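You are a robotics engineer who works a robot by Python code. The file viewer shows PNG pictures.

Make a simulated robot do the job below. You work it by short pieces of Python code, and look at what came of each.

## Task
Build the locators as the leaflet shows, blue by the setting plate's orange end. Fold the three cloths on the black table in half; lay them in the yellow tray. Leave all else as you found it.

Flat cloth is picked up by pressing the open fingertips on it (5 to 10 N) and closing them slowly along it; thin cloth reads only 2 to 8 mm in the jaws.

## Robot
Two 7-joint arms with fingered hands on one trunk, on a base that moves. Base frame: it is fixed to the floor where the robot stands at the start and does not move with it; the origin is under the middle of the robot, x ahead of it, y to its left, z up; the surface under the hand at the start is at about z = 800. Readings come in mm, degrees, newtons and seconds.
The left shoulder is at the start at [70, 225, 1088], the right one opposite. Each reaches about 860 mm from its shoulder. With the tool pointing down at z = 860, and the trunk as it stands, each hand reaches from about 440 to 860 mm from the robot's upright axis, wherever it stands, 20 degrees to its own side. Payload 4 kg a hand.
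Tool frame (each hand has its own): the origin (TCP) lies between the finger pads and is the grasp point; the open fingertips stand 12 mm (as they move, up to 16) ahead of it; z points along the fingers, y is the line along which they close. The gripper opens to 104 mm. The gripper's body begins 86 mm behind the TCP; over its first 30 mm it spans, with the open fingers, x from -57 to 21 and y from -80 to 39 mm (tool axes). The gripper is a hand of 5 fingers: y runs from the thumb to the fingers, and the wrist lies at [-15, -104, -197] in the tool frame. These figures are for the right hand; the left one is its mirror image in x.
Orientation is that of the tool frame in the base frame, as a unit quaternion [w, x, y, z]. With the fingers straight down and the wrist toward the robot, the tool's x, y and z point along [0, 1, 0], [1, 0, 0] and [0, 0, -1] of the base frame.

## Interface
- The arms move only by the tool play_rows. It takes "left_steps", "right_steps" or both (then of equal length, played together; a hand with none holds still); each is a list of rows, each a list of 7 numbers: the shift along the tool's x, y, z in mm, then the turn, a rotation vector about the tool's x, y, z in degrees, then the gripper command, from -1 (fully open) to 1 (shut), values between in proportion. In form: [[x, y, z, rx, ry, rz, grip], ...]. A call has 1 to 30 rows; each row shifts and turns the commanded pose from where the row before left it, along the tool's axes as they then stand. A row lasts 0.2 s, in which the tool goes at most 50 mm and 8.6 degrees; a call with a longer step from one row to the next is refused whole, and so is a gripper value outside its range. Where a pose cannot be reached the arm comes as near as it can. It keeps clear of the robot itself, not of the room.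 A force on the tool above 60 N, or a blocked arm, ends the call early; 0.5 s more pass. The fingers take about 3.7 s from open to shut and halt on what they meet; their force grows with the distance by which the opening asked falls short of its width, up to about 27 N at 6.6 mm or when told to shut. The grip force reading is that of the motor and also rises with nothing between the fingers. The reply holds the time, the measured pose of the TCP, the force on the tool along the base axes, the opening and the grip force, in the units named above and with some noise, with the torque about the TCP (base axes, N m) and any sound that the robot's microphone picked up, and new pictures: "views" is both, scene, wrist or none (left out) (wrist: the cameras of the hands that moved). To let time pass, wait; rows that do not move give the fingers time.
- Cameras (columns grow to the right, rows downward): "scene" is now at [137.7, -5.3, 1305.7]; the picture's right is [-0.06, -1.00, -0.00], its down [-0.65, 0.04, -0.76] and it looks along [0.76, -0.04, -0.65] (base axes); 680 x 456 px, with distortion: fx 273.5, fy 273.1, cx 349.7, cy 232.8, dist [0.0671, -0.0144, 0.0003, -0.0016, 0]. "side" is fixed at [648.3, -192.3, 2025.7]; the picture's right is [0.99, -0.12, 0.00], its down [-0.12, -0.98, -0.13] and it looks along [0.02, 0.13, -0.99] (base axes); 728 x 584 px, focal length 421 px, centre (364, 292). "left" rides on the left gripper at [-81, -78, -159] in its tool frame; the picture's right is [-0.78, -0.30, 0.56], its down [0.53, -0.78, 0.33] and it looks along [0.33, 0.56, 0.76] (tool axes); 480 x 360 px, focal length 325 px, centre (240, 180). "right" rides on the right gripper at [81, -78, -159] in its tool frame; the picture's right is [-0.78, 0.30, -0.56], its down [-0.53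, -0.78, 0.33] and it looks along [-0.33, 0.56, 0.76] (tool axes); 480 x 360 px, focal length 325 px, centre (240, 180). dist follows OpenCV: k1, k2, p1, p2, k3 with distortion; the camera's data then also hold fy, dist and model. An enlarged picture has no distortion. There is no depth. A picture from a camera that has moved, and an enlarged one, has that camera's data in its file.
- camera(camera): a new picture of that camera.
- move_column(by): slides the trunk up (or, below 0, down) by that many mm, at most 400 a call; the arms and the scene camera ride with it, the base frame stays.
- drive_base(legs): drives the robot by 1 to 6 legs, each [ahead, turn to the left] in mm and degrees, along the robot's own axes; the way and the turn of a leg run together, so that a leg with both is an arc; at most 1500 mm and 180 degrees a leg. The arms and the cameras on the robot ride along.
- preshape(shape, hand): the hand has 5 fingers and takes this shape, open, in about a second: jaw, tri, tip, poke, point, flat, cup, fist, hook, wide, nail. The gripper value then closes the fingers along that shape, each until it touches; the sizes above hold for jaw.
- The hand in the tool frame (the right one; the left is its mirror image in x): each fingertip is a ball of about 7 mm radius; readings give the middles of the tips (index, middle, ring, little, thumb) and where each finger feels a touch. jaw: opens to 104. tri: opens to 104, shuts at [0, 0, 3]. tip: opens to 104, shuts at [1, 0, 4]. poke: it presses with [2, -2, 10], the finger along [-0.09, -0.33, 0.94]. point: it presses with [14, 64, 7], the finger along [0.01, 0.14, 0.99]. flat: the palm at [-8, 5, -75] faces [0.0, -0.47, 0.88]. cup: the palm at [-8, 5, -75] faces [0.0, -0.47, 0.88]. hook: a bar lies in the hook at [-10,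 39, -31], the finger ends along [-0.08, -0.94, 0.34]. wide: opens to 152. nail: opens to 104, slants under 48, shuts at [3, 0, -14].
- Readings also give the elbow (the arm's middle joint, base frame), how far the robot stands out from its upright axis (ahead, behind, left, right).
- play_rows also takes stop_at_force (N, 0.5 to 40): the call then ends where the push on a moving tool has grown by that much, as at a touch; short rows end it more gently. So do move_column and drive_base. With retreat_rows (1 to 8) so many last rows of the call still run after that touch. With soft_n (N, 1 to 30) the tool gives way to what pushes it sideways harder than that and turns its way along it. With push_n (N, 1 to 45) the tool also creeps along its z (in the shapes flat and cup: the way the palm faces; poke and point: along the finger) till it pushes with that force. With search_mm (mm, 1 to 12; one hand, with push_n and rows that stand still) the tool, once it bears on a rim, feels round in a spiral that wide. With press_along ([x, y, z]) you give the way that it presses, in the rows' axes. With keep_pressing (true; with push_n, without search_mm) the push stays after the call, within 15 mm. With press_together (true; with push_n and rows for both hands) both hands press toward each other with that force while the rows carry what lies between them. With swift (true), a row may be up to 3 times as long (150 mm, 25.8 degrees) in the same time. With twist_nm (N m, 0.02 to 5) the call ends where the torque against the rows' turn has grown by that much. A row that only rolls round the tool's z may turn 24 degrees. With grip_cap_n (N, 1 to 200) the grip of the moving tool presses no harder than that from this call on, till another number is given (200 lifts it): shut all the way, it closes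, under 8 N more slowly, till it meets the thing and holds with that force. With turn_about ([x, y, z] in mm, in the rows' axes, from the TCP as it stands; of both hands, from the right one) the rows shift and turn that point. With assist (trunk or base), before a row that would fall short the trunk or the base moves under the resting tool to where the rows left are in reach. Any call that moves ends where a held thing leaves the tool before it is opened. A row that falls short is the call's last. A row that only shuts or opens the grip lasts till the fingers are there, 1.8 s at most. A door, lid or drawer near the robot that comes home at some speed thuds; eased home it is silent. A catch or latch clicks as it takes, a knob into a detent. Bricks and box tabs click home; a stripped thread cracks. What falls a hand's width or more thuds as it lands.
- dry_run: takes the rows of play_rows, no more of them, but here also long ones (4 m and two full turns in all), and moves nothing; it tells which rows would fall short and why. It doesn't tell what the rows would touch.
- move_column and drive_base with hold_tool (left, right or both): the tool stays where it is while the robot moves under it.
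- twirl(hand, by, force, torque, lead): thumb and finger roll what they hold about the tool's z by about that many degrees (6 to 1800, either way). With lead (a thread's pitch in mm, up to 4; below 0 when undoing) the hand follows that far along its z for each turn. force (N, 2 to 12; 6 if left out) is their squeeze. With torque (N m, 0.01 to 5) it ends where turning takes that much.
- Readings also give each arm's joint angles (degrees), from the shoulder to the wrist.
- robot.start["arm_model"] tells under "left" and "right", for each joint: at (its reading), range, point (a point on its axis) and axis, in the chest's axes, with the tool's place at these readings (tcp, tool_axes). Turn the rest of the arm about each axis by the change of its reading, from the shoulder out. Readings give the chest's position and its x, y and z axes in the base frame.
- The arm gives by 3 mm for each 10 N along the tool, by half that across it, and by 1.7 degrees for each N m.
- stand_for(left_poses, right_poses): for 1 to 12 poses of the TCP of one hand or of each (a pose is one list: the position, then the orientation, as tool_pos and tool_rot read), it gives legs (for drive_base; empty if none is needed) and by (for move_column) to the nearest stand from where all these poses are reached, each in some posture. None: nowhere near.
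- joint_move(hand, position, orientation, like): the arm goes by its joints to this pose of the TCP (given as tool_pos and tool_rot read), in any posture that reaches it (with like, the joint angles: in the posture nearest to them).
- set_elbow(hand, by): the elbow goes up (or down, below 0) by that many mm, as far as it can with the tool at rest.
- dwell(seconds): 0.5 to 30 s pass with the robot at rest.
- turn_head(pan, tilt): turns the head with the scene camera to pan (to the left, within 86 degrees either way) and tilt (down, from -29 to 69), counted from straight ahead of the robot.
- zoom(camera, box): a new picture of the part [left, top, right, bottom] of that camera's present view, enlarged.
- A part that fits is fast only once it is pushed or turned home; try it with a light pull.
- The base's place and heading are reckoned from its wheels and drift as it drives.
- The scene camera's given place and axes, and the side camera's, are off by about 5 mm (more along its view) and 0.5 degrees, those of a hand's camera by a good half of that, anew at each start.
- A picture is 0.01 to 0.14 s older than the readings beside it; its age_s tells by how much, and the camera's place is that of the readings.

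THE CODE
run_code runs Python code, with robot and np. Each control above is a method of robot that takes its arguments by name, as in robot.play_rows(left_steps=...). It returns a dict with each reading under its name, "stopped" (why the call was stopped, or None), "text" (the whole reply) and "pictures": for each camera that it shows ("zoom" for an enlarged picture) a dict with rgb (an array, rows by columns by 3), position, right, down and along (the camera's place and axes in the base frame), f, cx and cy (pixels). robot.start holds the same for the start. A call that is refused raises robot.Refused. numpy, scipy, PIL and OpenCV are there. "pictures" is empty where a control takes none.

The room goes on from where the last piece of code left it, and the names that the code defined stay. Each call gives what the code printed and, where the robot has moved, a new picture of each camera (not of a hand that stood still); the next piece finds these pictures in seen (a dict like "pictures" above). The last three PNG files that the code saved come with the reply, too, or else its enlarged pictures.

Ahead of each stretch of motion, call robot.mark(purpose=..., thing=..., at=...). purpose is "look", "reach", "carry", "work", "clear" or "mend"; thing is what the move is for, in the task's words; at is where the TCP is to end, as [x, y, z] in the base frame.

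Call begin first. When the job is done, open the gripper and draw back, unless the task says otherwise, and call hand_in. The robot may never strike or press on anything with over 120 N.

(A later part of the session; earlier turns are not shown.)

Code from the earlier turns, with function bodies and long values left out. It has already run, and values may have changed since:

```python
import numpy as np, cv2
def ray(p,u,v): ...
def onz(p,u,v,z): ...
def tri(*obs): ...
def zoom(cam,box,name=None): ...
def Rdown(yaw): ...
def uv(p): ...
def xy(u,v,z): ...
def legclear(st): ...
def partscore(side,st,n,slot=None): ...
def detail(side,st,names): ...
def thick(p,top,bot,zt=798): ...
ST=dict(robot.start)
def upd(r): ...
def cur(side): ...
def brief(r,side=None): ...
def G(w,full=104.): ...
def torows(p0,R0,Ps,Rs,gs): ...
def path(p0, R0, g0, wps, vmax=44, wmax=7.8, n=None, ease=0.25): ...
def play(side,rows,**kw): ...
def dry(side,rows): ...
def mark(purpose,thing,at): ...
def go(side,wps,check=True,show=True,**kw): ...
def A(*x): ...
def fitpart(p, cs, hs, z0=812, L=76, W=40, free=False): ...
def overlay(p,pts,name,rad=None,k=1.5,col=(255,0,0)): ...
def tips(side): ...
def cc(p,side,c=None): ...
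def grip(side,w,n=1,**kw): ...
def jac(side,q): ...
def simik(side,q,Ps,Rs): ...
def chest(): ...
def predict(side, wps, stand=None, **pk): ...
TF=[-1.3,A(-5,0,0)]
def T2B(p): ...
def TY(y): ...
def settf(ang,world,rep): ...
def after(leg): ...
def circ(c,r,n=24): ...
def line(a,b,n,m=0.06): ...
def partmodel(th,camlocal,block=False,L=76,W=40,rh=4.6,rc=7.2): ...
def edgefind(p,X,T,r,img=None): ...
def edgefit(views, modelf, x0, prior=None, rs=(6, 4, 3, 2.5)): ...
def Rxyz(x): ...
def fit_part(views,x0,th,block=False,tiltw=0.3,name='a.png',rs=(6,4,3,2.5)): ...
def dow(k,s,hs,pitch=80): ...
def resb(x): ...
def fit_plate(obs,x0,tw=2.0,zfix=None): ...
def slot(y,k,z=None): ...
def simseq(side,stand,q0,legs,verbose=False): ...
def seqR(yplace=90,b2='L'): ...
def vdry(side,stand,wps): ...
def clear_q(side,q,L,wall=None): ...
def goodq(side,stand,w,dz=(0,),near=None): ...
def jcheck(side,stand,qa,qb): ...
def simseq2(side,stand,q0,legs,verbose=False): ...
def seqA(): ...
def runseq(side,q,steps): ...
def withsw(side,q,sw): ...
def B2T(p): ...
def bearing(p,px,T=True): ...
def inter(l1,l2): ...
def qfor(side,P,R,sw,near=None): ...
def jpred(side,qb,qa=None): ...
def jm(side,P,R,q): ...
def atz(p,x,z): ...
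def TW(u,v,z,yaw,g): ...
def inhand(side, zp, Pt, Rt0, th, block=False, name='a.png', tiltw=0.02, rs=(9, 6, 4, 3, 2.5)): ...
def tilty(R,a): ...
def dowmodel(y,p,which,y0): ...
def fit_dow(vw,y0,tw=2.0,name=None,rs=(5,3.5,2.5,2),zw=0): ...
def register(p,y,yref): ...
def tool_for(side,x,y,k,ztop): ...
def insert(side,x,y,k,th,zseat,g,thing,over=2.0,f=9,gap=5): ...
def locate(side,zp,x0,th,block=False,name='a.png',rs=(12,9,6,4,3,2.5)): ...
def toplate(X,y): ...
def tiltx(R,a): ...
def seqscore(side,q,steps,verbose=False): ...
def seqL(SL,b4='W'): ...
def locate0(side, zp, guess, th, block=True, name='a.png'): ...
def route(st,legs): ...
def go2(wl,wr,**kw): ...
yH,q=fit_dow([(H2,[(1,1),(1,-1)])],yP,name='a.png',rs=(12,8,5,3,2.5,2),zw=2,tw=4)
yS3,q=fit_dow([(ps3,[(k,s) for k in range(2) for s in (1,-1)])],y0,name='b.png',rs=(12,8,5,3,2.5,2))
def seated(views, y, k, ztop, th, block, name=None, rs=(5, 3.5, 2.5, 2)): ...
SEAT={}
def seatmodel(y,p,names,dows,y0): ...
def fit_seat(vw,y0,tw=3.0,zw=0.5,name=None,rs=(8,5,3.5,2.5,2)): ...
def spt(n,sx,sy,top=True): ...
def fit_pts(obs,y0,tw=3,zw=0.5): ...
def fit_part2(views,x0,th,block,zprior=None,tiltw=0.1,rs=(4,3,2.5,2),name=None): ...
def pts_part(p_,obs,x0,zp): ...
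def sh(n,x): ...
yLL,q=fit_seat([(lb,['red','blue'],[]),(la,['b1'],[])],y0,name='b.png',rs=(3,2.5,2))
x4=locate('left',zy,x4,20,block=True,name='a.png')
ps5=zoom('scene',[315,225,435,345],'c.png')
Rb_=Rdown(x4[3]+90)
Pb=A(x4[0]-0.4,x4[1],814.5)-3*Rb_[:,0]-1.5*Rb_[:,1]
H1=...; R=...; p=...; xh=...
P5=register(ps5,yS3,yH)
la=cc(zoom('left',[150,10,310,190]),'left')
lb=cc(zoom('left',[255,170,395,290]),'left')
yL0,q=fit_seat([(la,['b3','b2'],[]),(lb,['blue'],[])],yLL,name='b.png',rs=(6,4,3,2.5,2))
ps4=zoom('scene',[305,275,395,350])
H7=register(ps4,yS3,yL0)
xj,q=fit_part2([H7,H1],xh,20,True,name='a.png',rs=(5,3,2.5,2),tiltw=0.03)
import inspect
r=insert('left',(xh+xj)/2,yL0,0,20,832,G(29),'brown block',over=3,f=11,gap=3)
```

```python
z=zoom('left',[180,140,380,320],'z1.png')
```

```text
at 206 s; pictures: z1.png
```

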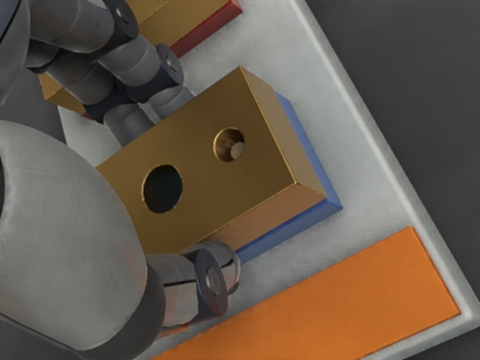

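```python
p,R=cur('left')
mark('clear','brown block',p+A(0,0,45))
r=grip('left',49,1)
brief(r,'left')
R1=Rdown(-104.6)
r=go('left',[(p+A(0,0,20),R,G(49)),(p+A(0,0,45),R1,G(49))],vmax=14)
```

```text
stopped: None t 207.8
left [298.   20.1 845.4] yaw -104.5 z [ 0.04 -0.02 -1.  ] F [-2.4, -2.8, 0.0] w 48.6 f 0.1 q [72.7, 28.5, -85.6, 116.6, 45.5, -68.9, 49.2] el [589.0, 294.0, 1030.1]
5 rows
stopped: None t 209.2
left [298.   20.1 892.2] yaw -104.6 z [ 0.01 -0.   -1.  ] F [-2.8, -1.6, -2.3] w 48.6 f 0.1 q [76.7, 28.8, -81.0, 117.3, 53.9, -71.7, 47.6] el [593.0, 290.0, 1052.0]
at 209 s; pictures: scene, left, side
```

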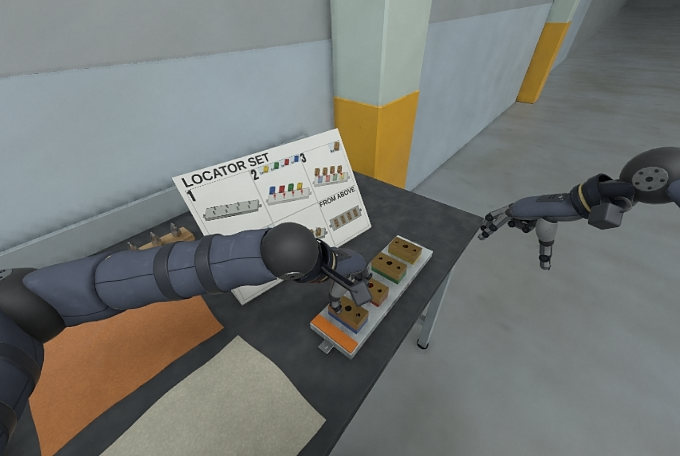

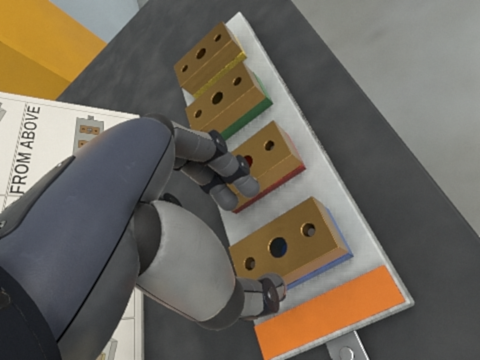

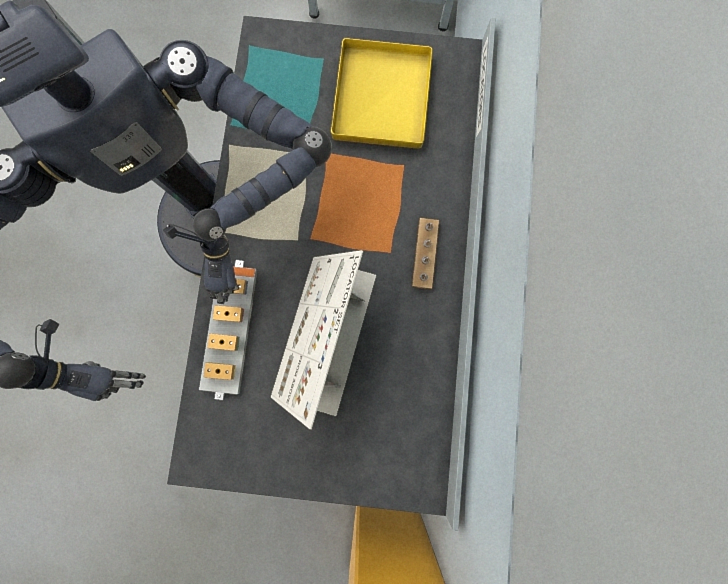

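```python
zA=cc(zoom('left',[200,170,380,305],'z1.png'),'left'); zB=cc(zoom('left',[150,10,330,145],'z2.png'),'left'); zC=cc(zoom('left',[180,100,340,220]),'left')
ZT=[852,848,854,850]
for k,z in ((0,zA),(1,zC),(2,zB),(3,zB)):
    x,q=seated([z],yL0,k,ZT[k],20,True,name='o%d.png'%k if k in(0,2) else None); print(k,x,q)
PL_after=dict(zA=zA,zB=zB,zC=zC,pose=cur('left'))
```

```text
0 [-0.09 -0.04  0.43] (0.2335827984643763, 143, 162)
1 [0.33 0.02 1.21] (0.24143102279196604, 131, 145)
2 [0.05 0.27 0.17] (0.249415618000639, 163, 165)
3 [0.22 0.58 0.57] (0.2658607109088502, 168, 168)
at 209 s; pictures: z2.png, o0.png, o2.png
```

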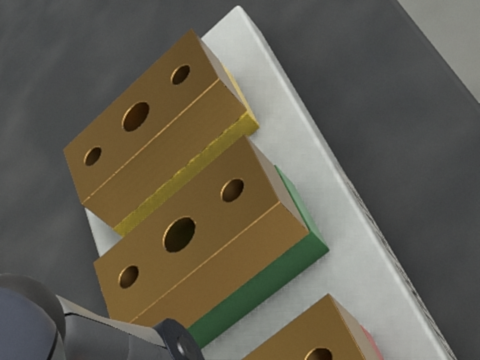

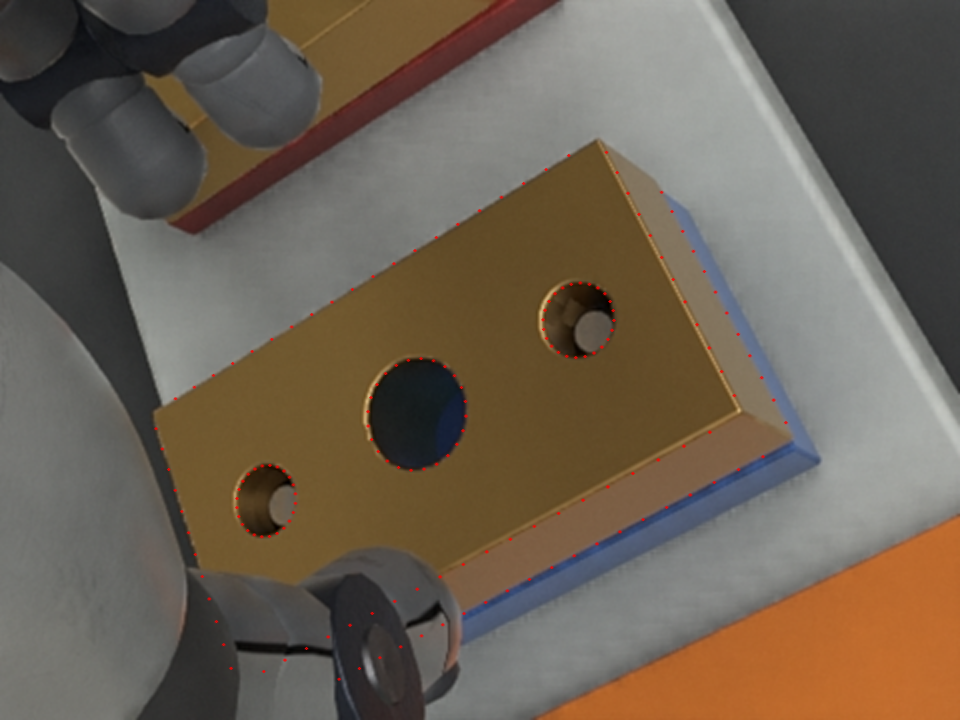

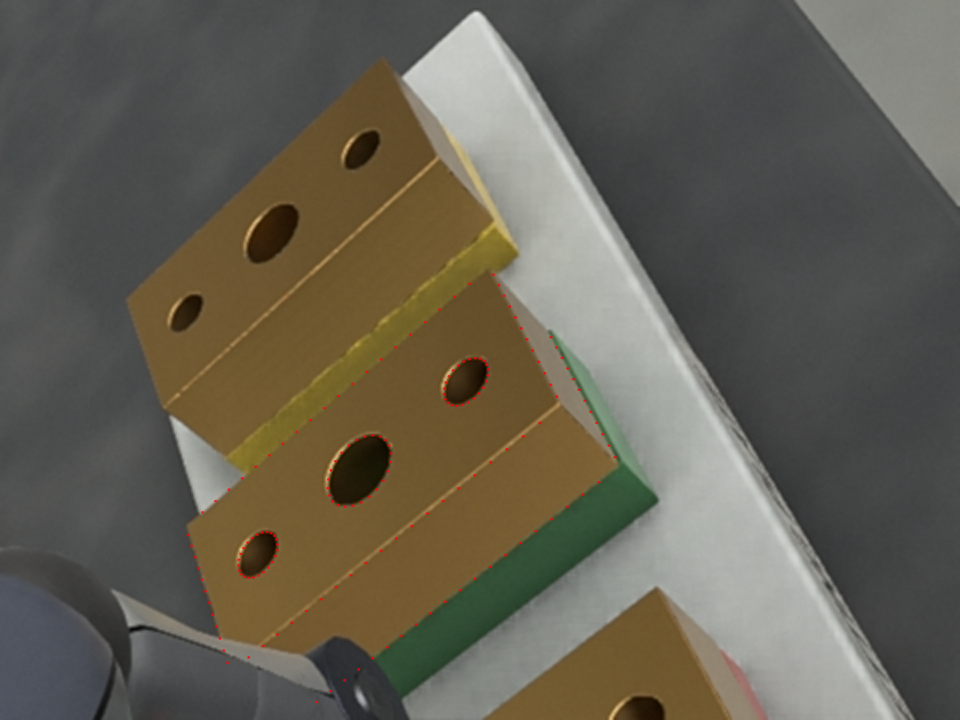

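```python
SEAT['b0']=(0,852,20,True,A(-0.09,-0.04,0.43))
zs=zoom('side',[380,210,480,295],'z1.png')
print(zs['rgb'].shape)
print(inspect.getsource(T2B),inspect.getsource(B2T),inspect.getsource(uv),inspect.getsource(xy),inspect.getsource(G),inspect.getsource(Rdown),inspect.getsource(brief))
print(B2T(cur('left')[0]), TF)
```

```text
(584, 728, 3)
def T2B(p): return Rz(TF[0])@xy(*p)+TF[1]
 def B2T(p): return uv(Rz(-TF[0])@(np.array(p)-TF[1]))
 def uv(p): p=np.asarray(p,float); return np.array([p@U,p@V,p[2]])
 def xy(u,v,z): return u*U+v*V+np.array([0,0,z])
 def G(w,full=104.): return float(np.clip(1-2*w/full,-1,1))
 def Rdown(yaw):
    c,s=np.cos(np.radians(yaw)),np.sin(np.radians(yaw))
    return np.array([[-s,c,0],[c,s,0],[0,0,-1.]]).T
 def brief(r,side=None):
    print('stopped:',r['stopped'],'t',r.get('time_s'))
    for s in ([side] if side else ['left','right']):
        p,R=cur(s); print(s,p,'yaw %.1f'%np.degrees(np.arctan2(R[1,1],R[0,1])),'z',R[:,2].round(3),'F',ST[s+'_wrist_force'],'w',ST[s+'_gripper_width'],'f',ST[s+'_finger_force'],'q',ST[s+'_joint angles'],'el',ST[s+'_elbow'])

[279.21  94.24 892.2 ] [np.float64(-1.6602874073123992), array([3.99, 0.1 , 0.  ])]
at 209 s; pictures: z1.png
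```

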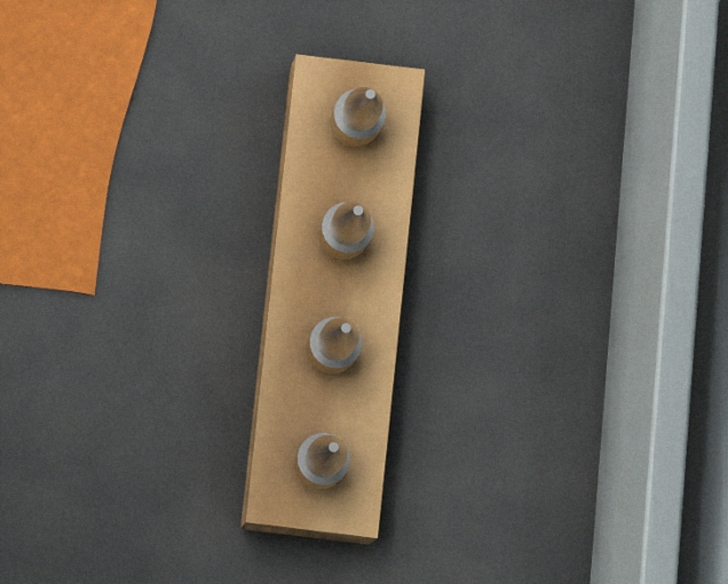

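```python
for (a,b) in ((370,94),(358,210),(345,328),(333,447)):
    print(uv(onz(zs,a,b,860)))
g=G(50)
wps=[TW(330,140,918,-82,g),TW(420,215,922,-70,g),TW(565,335,925,-50,g),TW(760,350,915,-28,g),TW(826,333,893,-22,g)]
cl=predict('left',wps)
print(cl[:,:3].round().T)
```

```text
[827.94 330.99 860.  ]
[827.16 281.16 860.  ]
[826.05 231.   860.  ]
[825.4  181.02 860.  ]
rows 16 hand clr 46 arm clr 172 jointmargin 14 err 0 elbowz 1058 q [ 77.  61. -73.  63.  63. -60.  32.] el [ 661.  457. 1082.]
[[176. 166. 143. 117.  92.  67.  49.  46.  60.  81. 110. 144. 118. 100.  92.  91.]
 [208. 219. 229. 232. 227. 225. 229. 234. 234. 224. 212. 199. 189. 183. 176. 172.]
 [ 24.  21.  18.  16.  15.  14.  14.  15.  19.  26.  34.  43.  52.  53.  54.  55.]]
at 209 s; pictures: none, as the robot has not moved
```

```python
g=G(44)
wps=[TW(328,145,918,-82,g),TW(415,225,922,-70,g),TW(562,345,925,-50,g),TW(760,352,915,-28,g),TW(827,331,885,-22,g)]
cl=predict('left',wps)
mark('reach','first locator pin',T2B([828,331,833]))
r=go('left',wps)
zp=zoom('left',[170,150,350,285],'z1.png')
```

```text
rows 16 hand clr 57 arm clr 169 jointmargin 12 err 0 elbowz 1058 q [ 76.  60. -73.  63.  63. -59.  33.] el [ 660.  454. 1080.]
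16 rows
stopped: None t 212.9
left [888.3 109.5 882.5] yaw -37.0 z [-0.  0. -1.] F [-1.4, -0.6, -0.3] w 44.7 f 0.0 q [75.7, 60.2, -73.1, 62.5, 63.2, -58.2, 32.1] el [661.0, 454.0, 1079.0]
at 213 s; pictures: scene, left, side, z1.png
```

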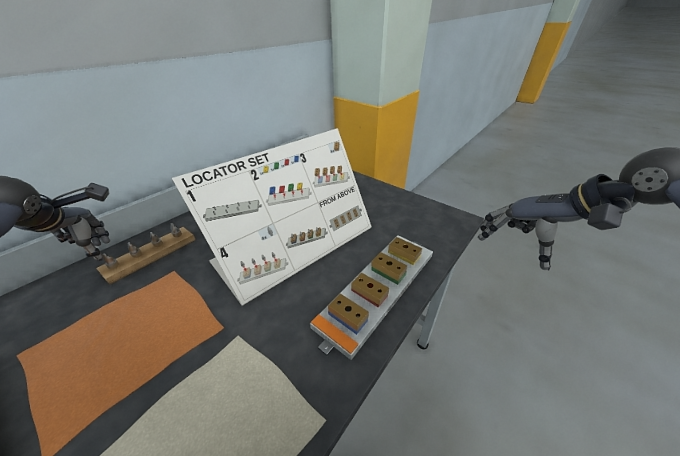

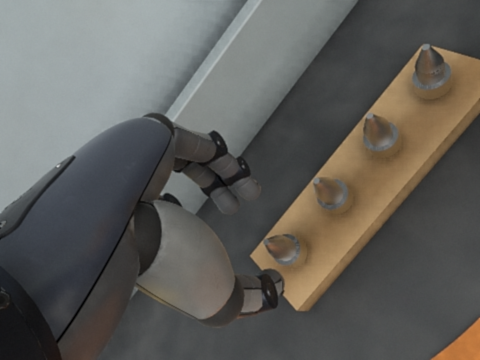

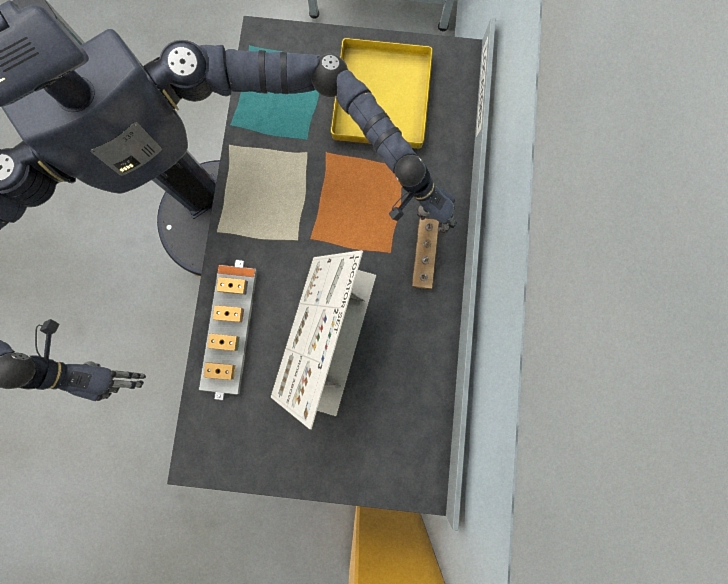

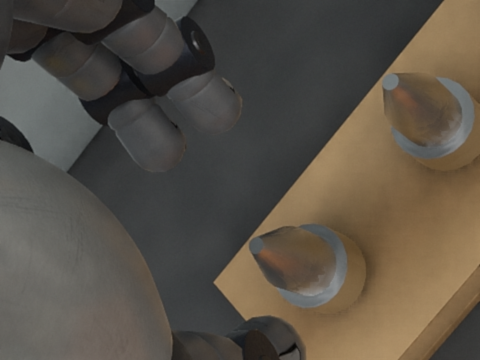

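```python
zp1=cc(zoom('left',[245,185,365,275],'z1.png'),'left')
zp4=cc(zoom('left',[340,35,480,140+20],'z2.png'),'left')
zl=zoom('scene',[205,200,375,313],'z3.png')
print(zp4['rgb'].shape)
```

```text
(360, 480, 3)
at 213 s; pictures: z1.png, z2.png, z3.png
```

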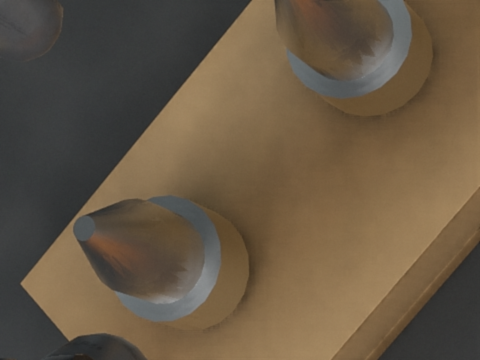

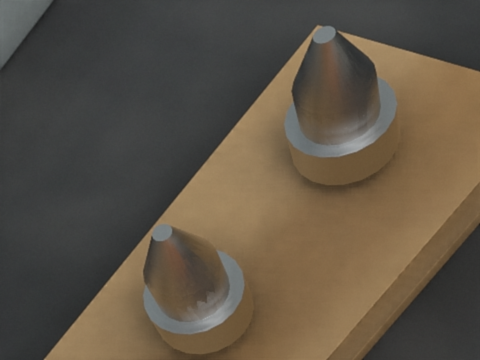

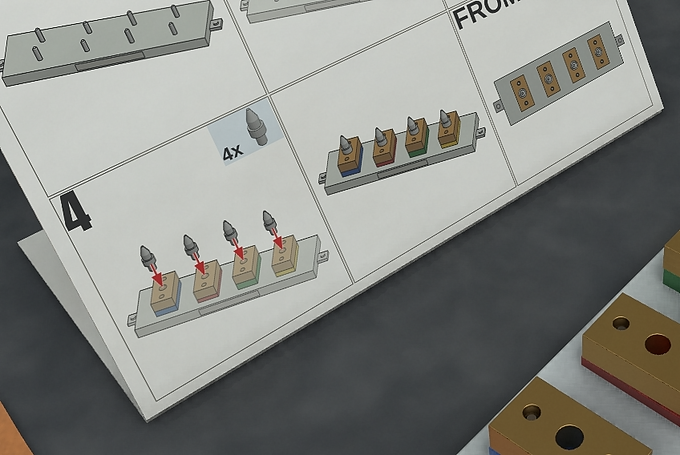

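```python
# hand-picked tips
t1=ray(zp1,84.5,228); t4=ray(zp4,324,34.5); t3=ray(zp4,162,232.5)
for zt in (854,856,858,860,862):
    a,b,c=onz(zp1,84.5,228,zt),onz(zp4,162,232.5,zt),onz(zp4,324,34.5,zt)
    print(zt,a,b,c,np.linalg.norm(a-b),np.linalg.norm(b-c), B2T(a))
```

```text
854 [893.13 111.72 854.  ] [864.5    9.49 854.  ] [850.18 -41.81 854.  ] 106.16858008532712 53.25656298932557 [831.36 334.47 854.  ]
856 [891.91 111.57 856.  ] [863.58  10.41 856.  ] [849.41 -40.35 856.  ] 105.0568013130425 52.698869591064216 [830.22 334.01 856.  ]
858 [890.69 111.42 858.  ] [862.66  11.32 858.  ] [848.64 -38.9  858.  ] 103.94502254075796 52.14117619280284 [829.08 333.55 858.  ]
860 [889.47 111.26 860.  ] [861.74  12.24 860.  ] [847.87 -37.44 860.  ] 102.83324376847332 51.58348279454152 [827.94 333.09 860.  ]
862 [888.25 111.11 862.  ] [860.82  13.16 862.  ] [847.1  -35.99 862.  ] 101.72146499618876 51.025789396280146 [826.8  332.63 862.  ]
at 213 s; pictures: none, as the robot has not moved
```

```python
zsn=zoom('scene',[85,215,205,295],'z1.png')
zsn=register(zsn,yS3,yL0)
def pinmodel(c,ax,cam,D):
    # c: centre of collar top; ax: unit axis (up); D: dims rc,hc,rb,hb,ht,rt
    rc,hc,rb,hb,ht,rt=D[:6]
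    v=cam-c; e1=v-(v@ax)*ax; e1/=np.linalg.norm(e1); e2=np.cross(ax,e1)
    def arc(h,r,a0,a1,n):
        t=np.radians(np.linspace(a0,a1,n))[:,None]
        return c+h*ax+r*(np.cos(t)*e1+np.sin(t)*e2), -np.sin(t)*e1+np.cos(t)*e2
    E=[arc(0,rc,-120,120,30),arc(-hc,rc,-75,75,20),arc(ht,rt,0,330,12),arc(0,rb,-70,70,12)]
    d=np.linalg.norm(v-(v@ax)*ax)
    for s in (-1,1):
        a=s*np.arccos(rb/d); o=rb*(np.cos(a)*e1+np.sin(a)*e2)
        E.append(line(c+o+0.35*hb*ax,c+o+hb*ax,5))
        a=s*np.arccos(rc/d); o=rc*(np.cos(a)*e1+np.sin(a)*e2)
        E.append(line(c+o-hc*ax,c+o,4))
    return np.vstack([e[0] for e in E]),np.vstack([e[1] for e in E])
Z=A(0,0,1)
zt=865.5
PINS=[onz(zp1,84.5,228,zt),None,onz(zp4,162,232.5,zt),onz(zp4,324,34.5,zt)]; PINS[1]=(PINS[0]+PINS[2])/2
D=[11,10,8,16,30,2]
X=np.vstack([pinmodel(P-30*Z,Z,zp1['position'],D)[0] for P in PINS])
overlay(zp1,X,'o1.png',k=2,rad=0.1); overlay(zp4,X,'o2.png',k=2,rad=0.1)
```

```text
at 213 s; pictures: z1.png, o1.png, o2.png
```

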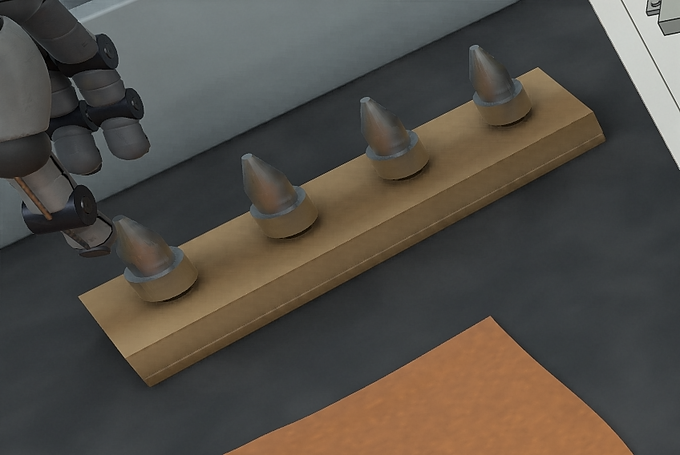

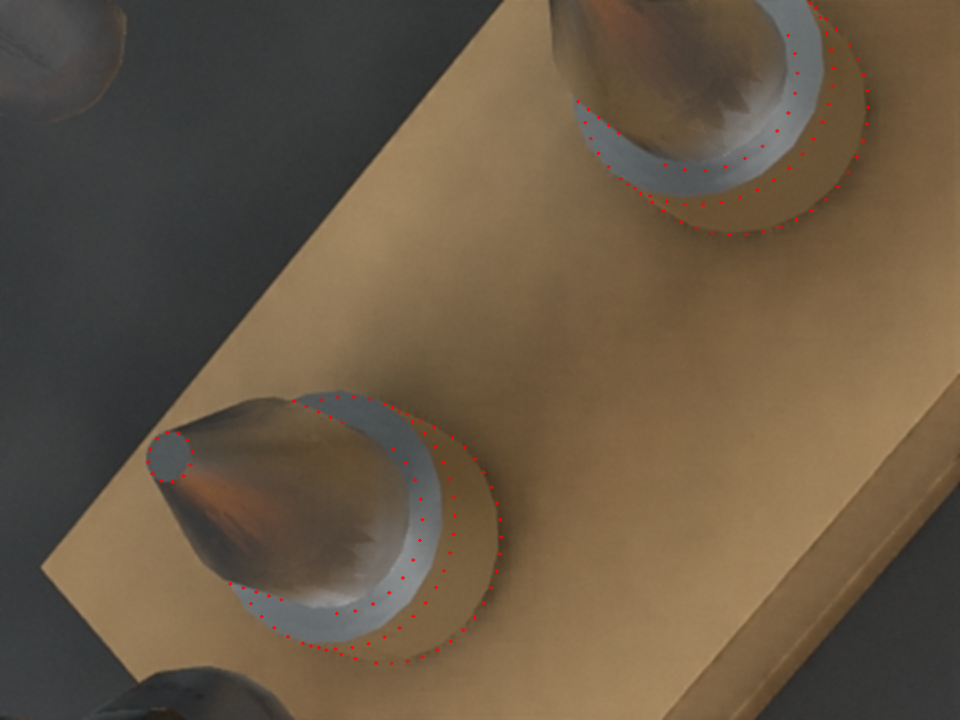

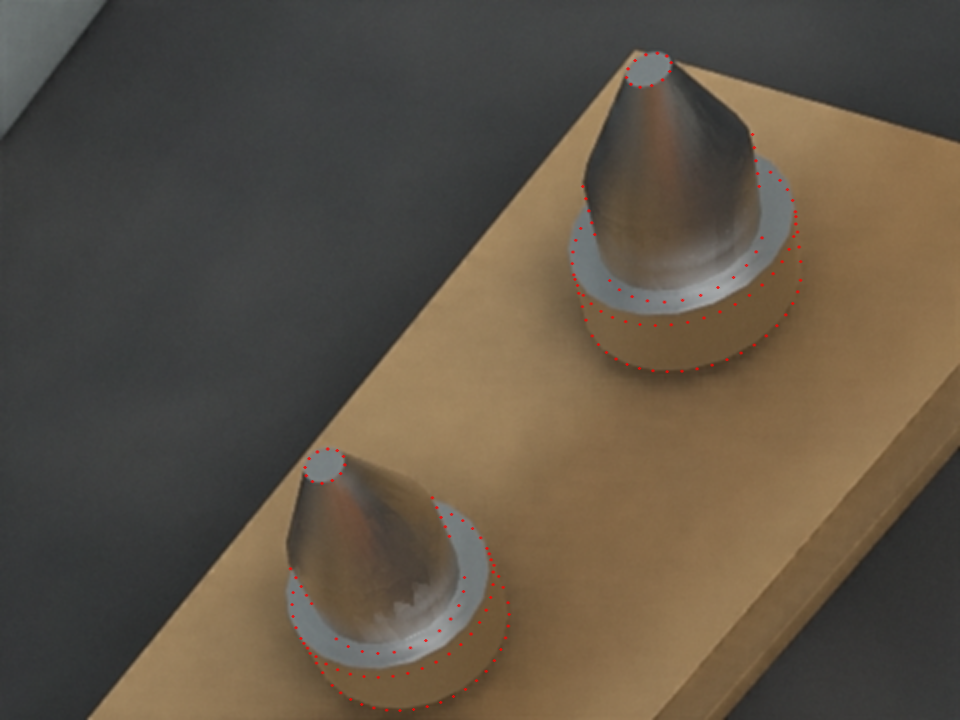

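```python
def mf(x,p):
    D=x[:6]; E=[]
    idx=(0,1) if p is zp1 else (2,3)
    for i in idx:
        c=A(x[7+2*i],x[8+2*i],x[6]); E.append(pinmodel(c,Z,p['position'],D))
    return np.vstack([e[0] for e in E]),np.vstack([e[1] for e in E])
x0=[11,12,8,14,28,2,837.5]+[v for P in PINS for v in P[:2]]
pr=lambda y:A((y[3]-14)*5,(np.hypot(y[7]-y[13],y[8]-y[14])-150)*10)
x,q=edgefit([zp1,zp4],mf,x0,prior=pr,rs=(4,3,2.5,2)); print(x,q)
PD=x[:6]; PC=[A(x[7+2*i],x[8+2*i],x[6]) for i in range(4)]
print([np.linalg.norm(PC[i+1]-PC[i]) for i in range(3)])
for (a,b),(zz,c,d) in zip(((118,217.5),(365.5,99.5),(474.5,47.5)),((zp1,84.5,228),(zp4,162,232.5),(zp4,324,34.5))):
    print(tri((zsn,a,b),(zz,c,d)))
X=np.vstack([pinmodel(P,Z,zsn['position'],PD)[0] for P in PC]); overlay(zsn,X,'o1.png',k=1.5,rad=0.15)
overlay(zp1,mf(x,zp1)[0],'o2.png',k=2,rad=0.1)
```

```text
[ 10.97  11.85   7.92  14.    27.91   2.   837.41 886.43 110.8  872.92  62.72 859.45  14.56 845.9  -33.62] (0.0231765115103974, 339, 343)
[np.float64(49.942545383560415), np.float64(50.012646740904074), np.float64(50.04483811514502)]
(array([883.71, 110.98, 870.09]), [0.5876655636067696, 0.5876655636068255])
(array([857.28,  16.09, 869.65]), [0.5298710667468999, 0.5298710667470714])
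(array([844.69, -32.08, 868.6 ]), [0.7233258625059874, 0.7233258625059391])
at 213 s; pictures: o1.png, o2.png
```

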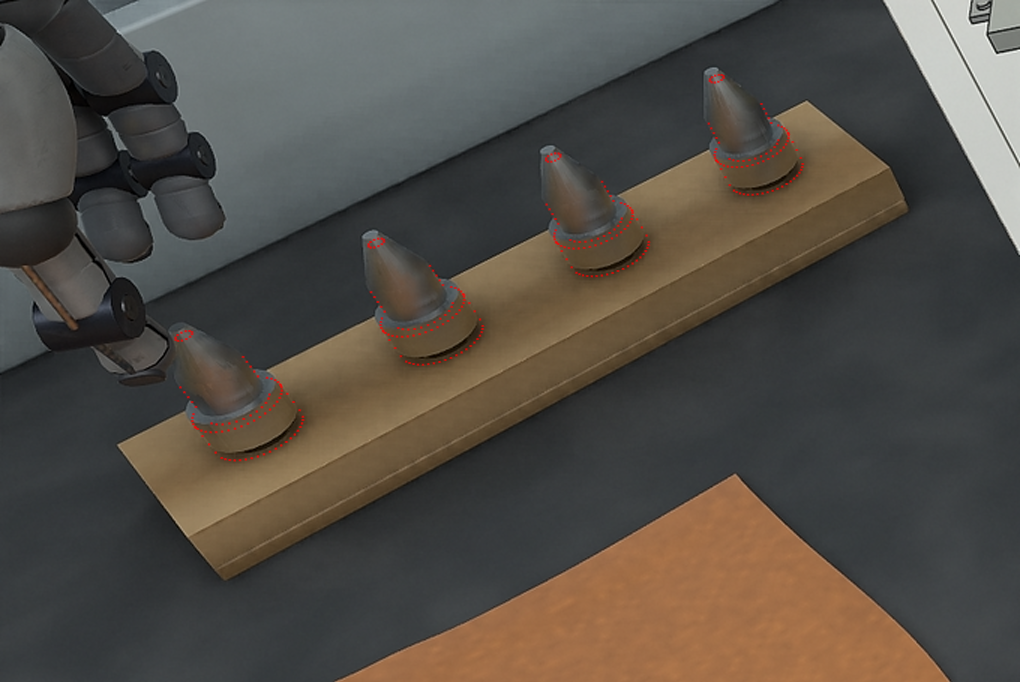

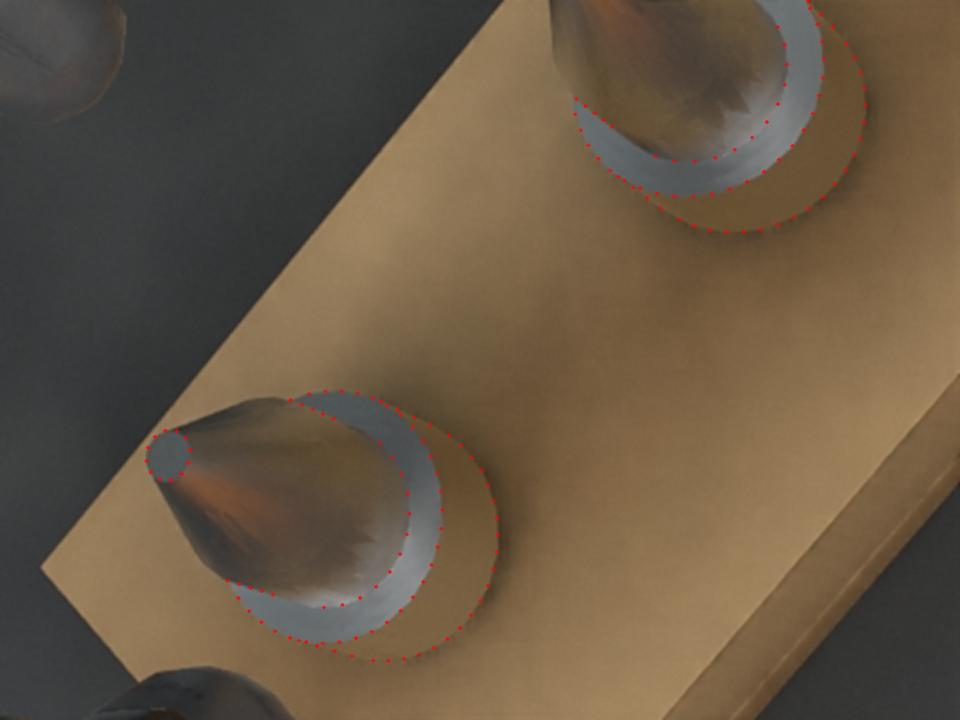

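```python
p,R=cur('left'); R1=Rdown(-37.0)
tg=PC[0]+A(0,0,11.2)-R1@A(0.5,1.0,0)
mark('reach','first locator pin',tg)
r=go('left',[(tg+A(0,0,18),R1,G(38)),(tg,R1,G(32))],vmax=12)
p,R=cur('left'); print('pin in tool',R.T@(PC[0]-p), ST['left_fingertips'])
zq=cc(zoom('left',[190,190,330,295],'z1.png'),'left')
def fitpin(views,c0,ax0=Z,free=True,name=None,rs=(5,3.5,2.5,2),wt=0.0):
    def axis(x): a=ax0+A(x[3],x[4],0)*np.pi/180; return a/np.linalg.norm(a)
    mf=lambda x,p: pinmodel(x[:3],axis(x),p['position'],PD)
    x,q=edgefit(views,mf,[*c0,0,0],prior=lambda y:A(y[3],y[4])*(wt if free else 20),rs=rs)
    if name: overlay(views[0],mf(x,views[0])[0],name,k=2,rad=0.1)
    return x[:3],axis(x),q
print(fitpin([zq],PC[0],free=False,name='o1.png'))
```

```text
4 rows
stopped: None t 214.1
left [885.4 110.4 848.9] yaw -37.0 z [-0. -0. -1.] F [-1.3, -4.6, -1.8] w 30.4 f 0.1 q [71.9, 59.9, -73.4, 62.6, 62.0, -54.5, 34.2] el [659.0, 456.0, 1067.0]
pin in tool [ 0.96  0.59 11.49] [[-9.2, 22.8, 4.4], [8.8, 23.3, 4.1], [25.8, -7.5, -55.5], [36.6, -7.9, -61.9], [0.2, -23.7, 2.9]]
(array([886.46, 110.67, 837.17]), array([0., 0., 1.]), (0.016435769486456767, 94, 94))
at 214 s; pictures: scene, left, side, z1.png, o1.png
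```

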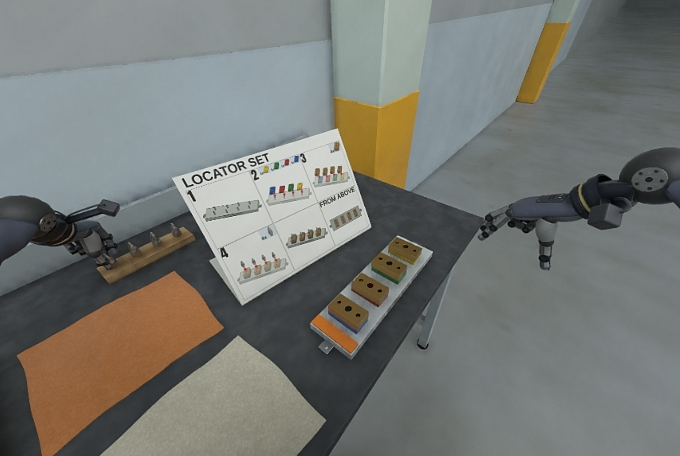

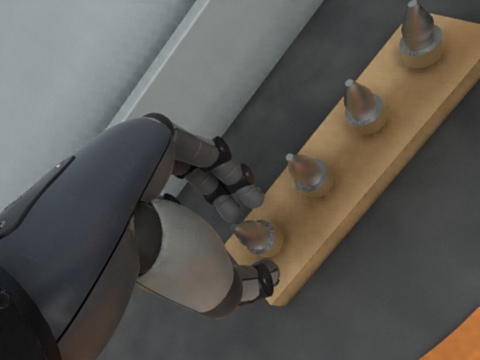

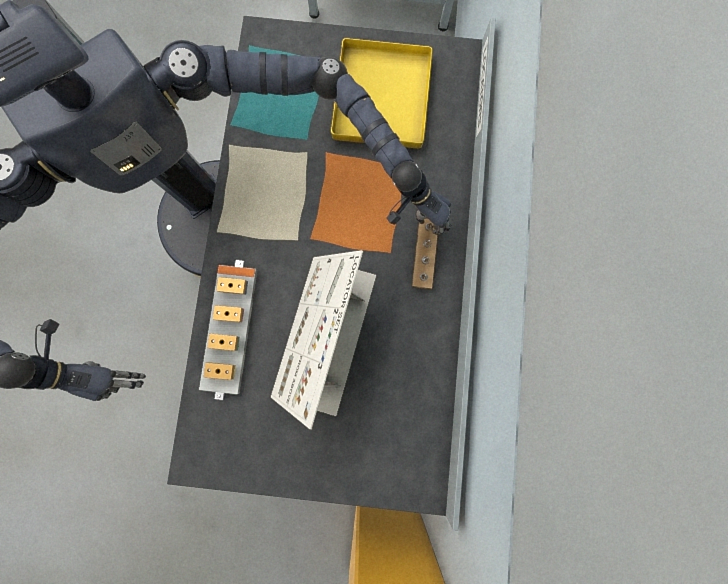

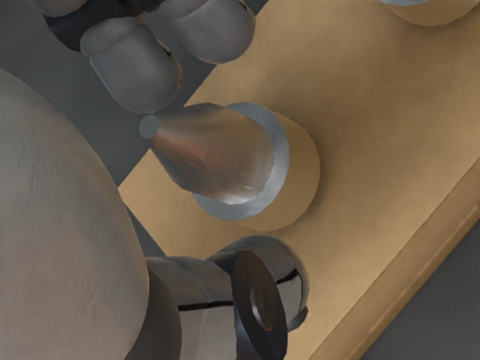

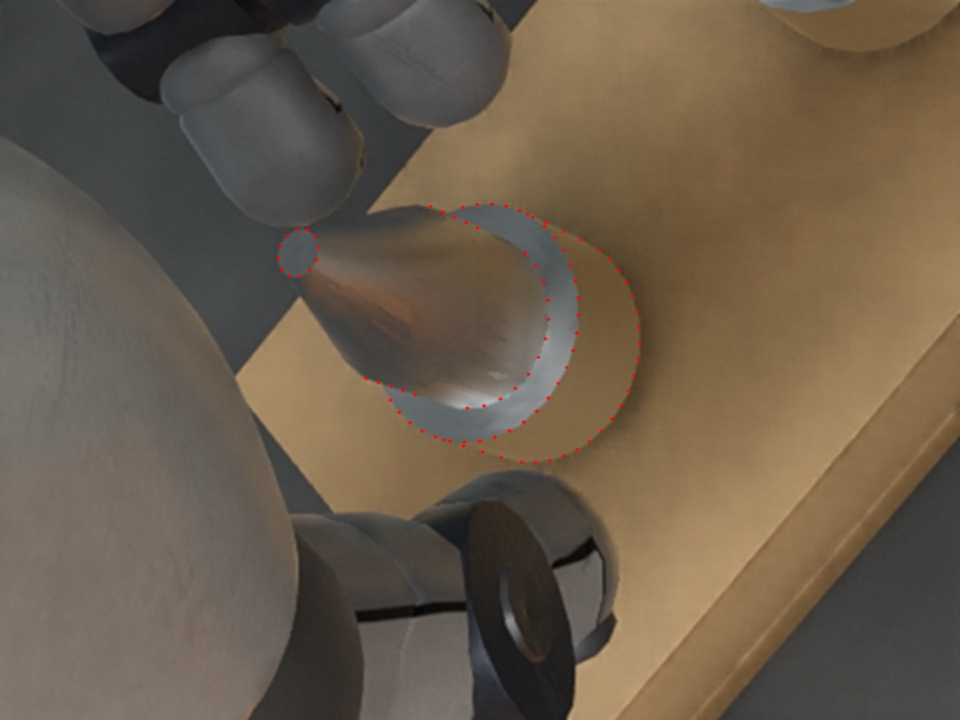

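```python
r=grip('left',7,1,grip_cap_n=18); brief(r,'left'); print(ST['left_fingertips'],ST['left_touch'])
zq=cc(zoom('left',[190,190,330,295],'z1.png'),'left')
c,ax,q=fitpin([zq],PC[0],free=True,name='o1.png',wt=0.1); p,R=cur('left'); print(c,ax,q,R.T@(c-p))
```

```text
stopped: None t 215.2
left [885.4 110.4 848.6] yaw -37.0 z [-0. -0. -1.] F [-1.1, -4.8, -1.8] w 11.9 f 12.2 q [71.9, 59.9, -73.4, 62.6, 61.9, -54.4, 34.2] el [659.0, 456.0, 1067.0]
[[-8.4, 11.9, 3.4], [8.6, 11.1, 3.8], [25.7, -7.0, -59.0], [35.8, -7.8, -65.0], [-0.4, -10.9, 2.5]] [[-6.1, 7.9, 3.4], [5.5, 8.5, 4.5], None, None, [0.2, -6.7, 2.0]]
[886.02 110.3  837.05] [ 0.01 -0.04  1.  ] (0.1418066485494187, 79, 82) [ 0.32  0.57 11.55]
at 215 s; pictures: scene, left, side, z1.png, o1.png
```

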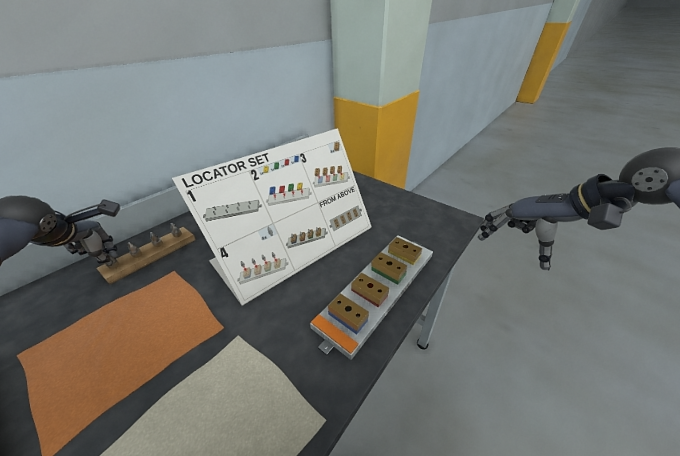

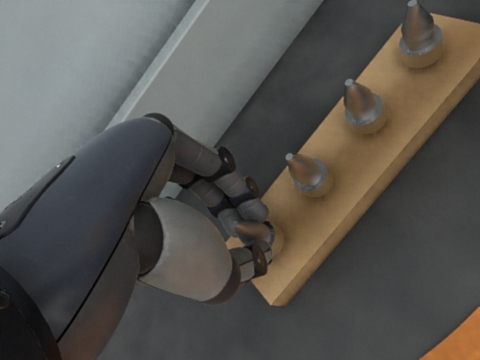

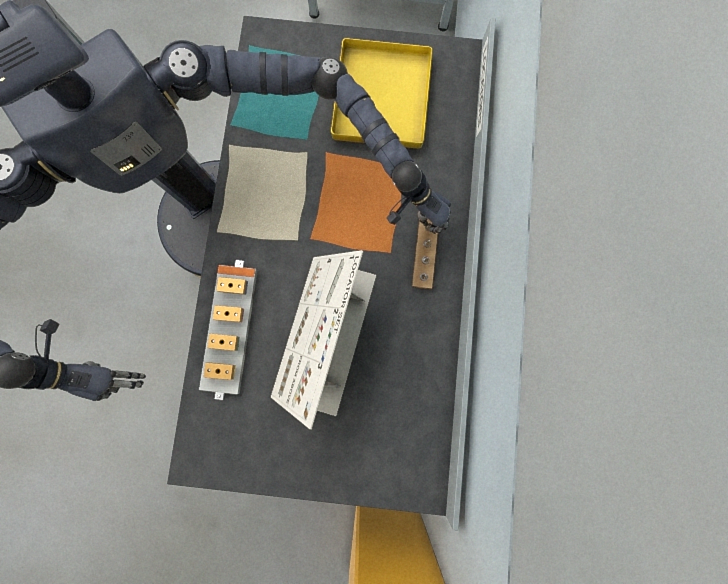

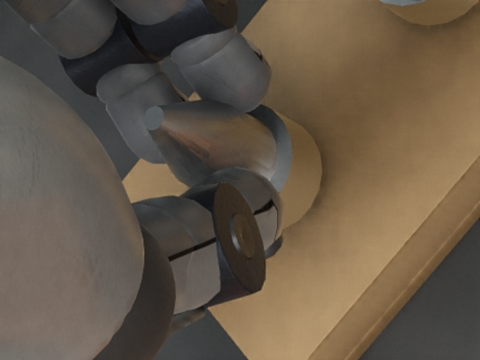

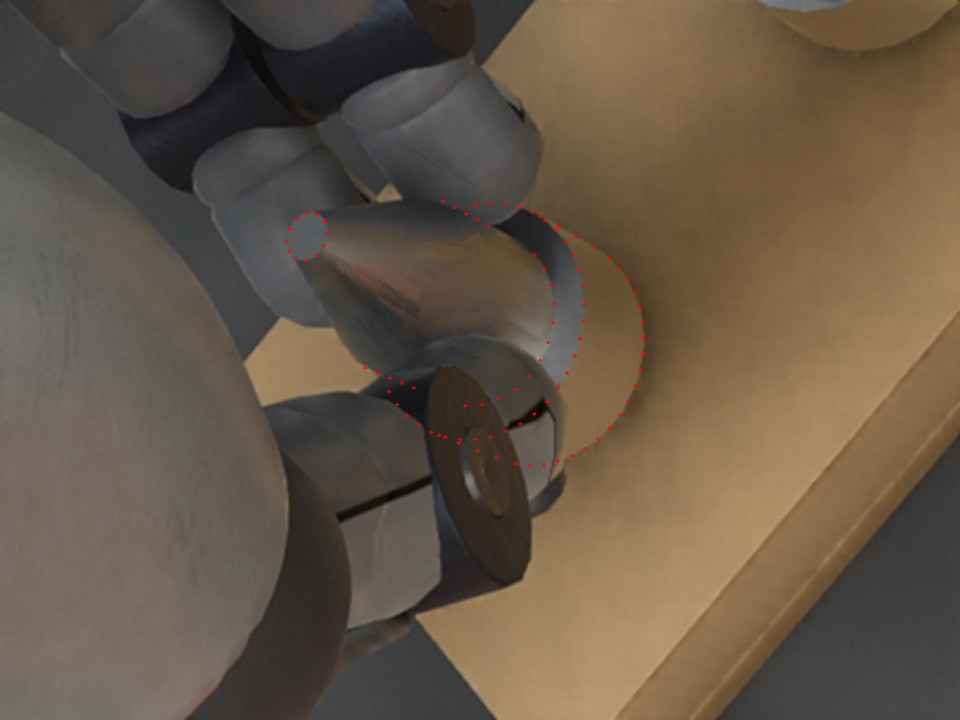

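```python
p,R=cur('left')
HOLE=[slot(yL0,k)*[1,1,0]+A(0,0,ZT[k]) for k in range(4)]
mark('carry','first locator pin',HOLE[3]+A(0,0,50))
r=go('left',[(p+A(0,0,12),R,G(7)),(p+A(0,0,36),R,G(7))],vmax=10)
print(ST['left_fingertips'],ST['left_touch'])
zq=cc(zoom('left',[190,190,330,295],'z1.png'),'left')
p2,R2=cur('left')
c2,ax2,q=fitpin([zq],c+p2-p,ax,free=True,name='o1.png',wt=0.1); print(c2,ax2,q,R2.T@(c2-p2),np.degrees(R2.T@ax2))
zsn=register(zoom('scene',[55,190,145,280],'z2.png'),yS3,yL0)
```

```text
5 rows
stopped: None t 216.6
left [884.9 110.  885.3] yaw -37.0 z [-0. -0. -1.] F [-1.4, -3.4, -3.5] w 10.3 f 15.1 q [76.4, 60.9, -74.2, 64.0, 63.2, -58.3, 33.3] el [661.0, 458.0, 1082.0]
[[-8.4, 11.7, 3.3], [8.6, 11.1, 3.8], [25.9, -5.1, -65.4], [37.4, -5.3, -70.2], [-0.4, -10.9, 2.5]] [[-6.6, 7.4, 3.3], [4.8, 8.1, 3.5], None, None, [-0.4, -4.8, 2.1]]
[886.96 109.86 871.16] [ 0.06 -0.04  1.  ] (0.1803233898045147, 80, 84) [ 1.16  1.74 14.13] [ -0.12   4.04 -57.15]
at 217 s; pictures: scene, left, side, z1.png, o1.png, z2.png
```

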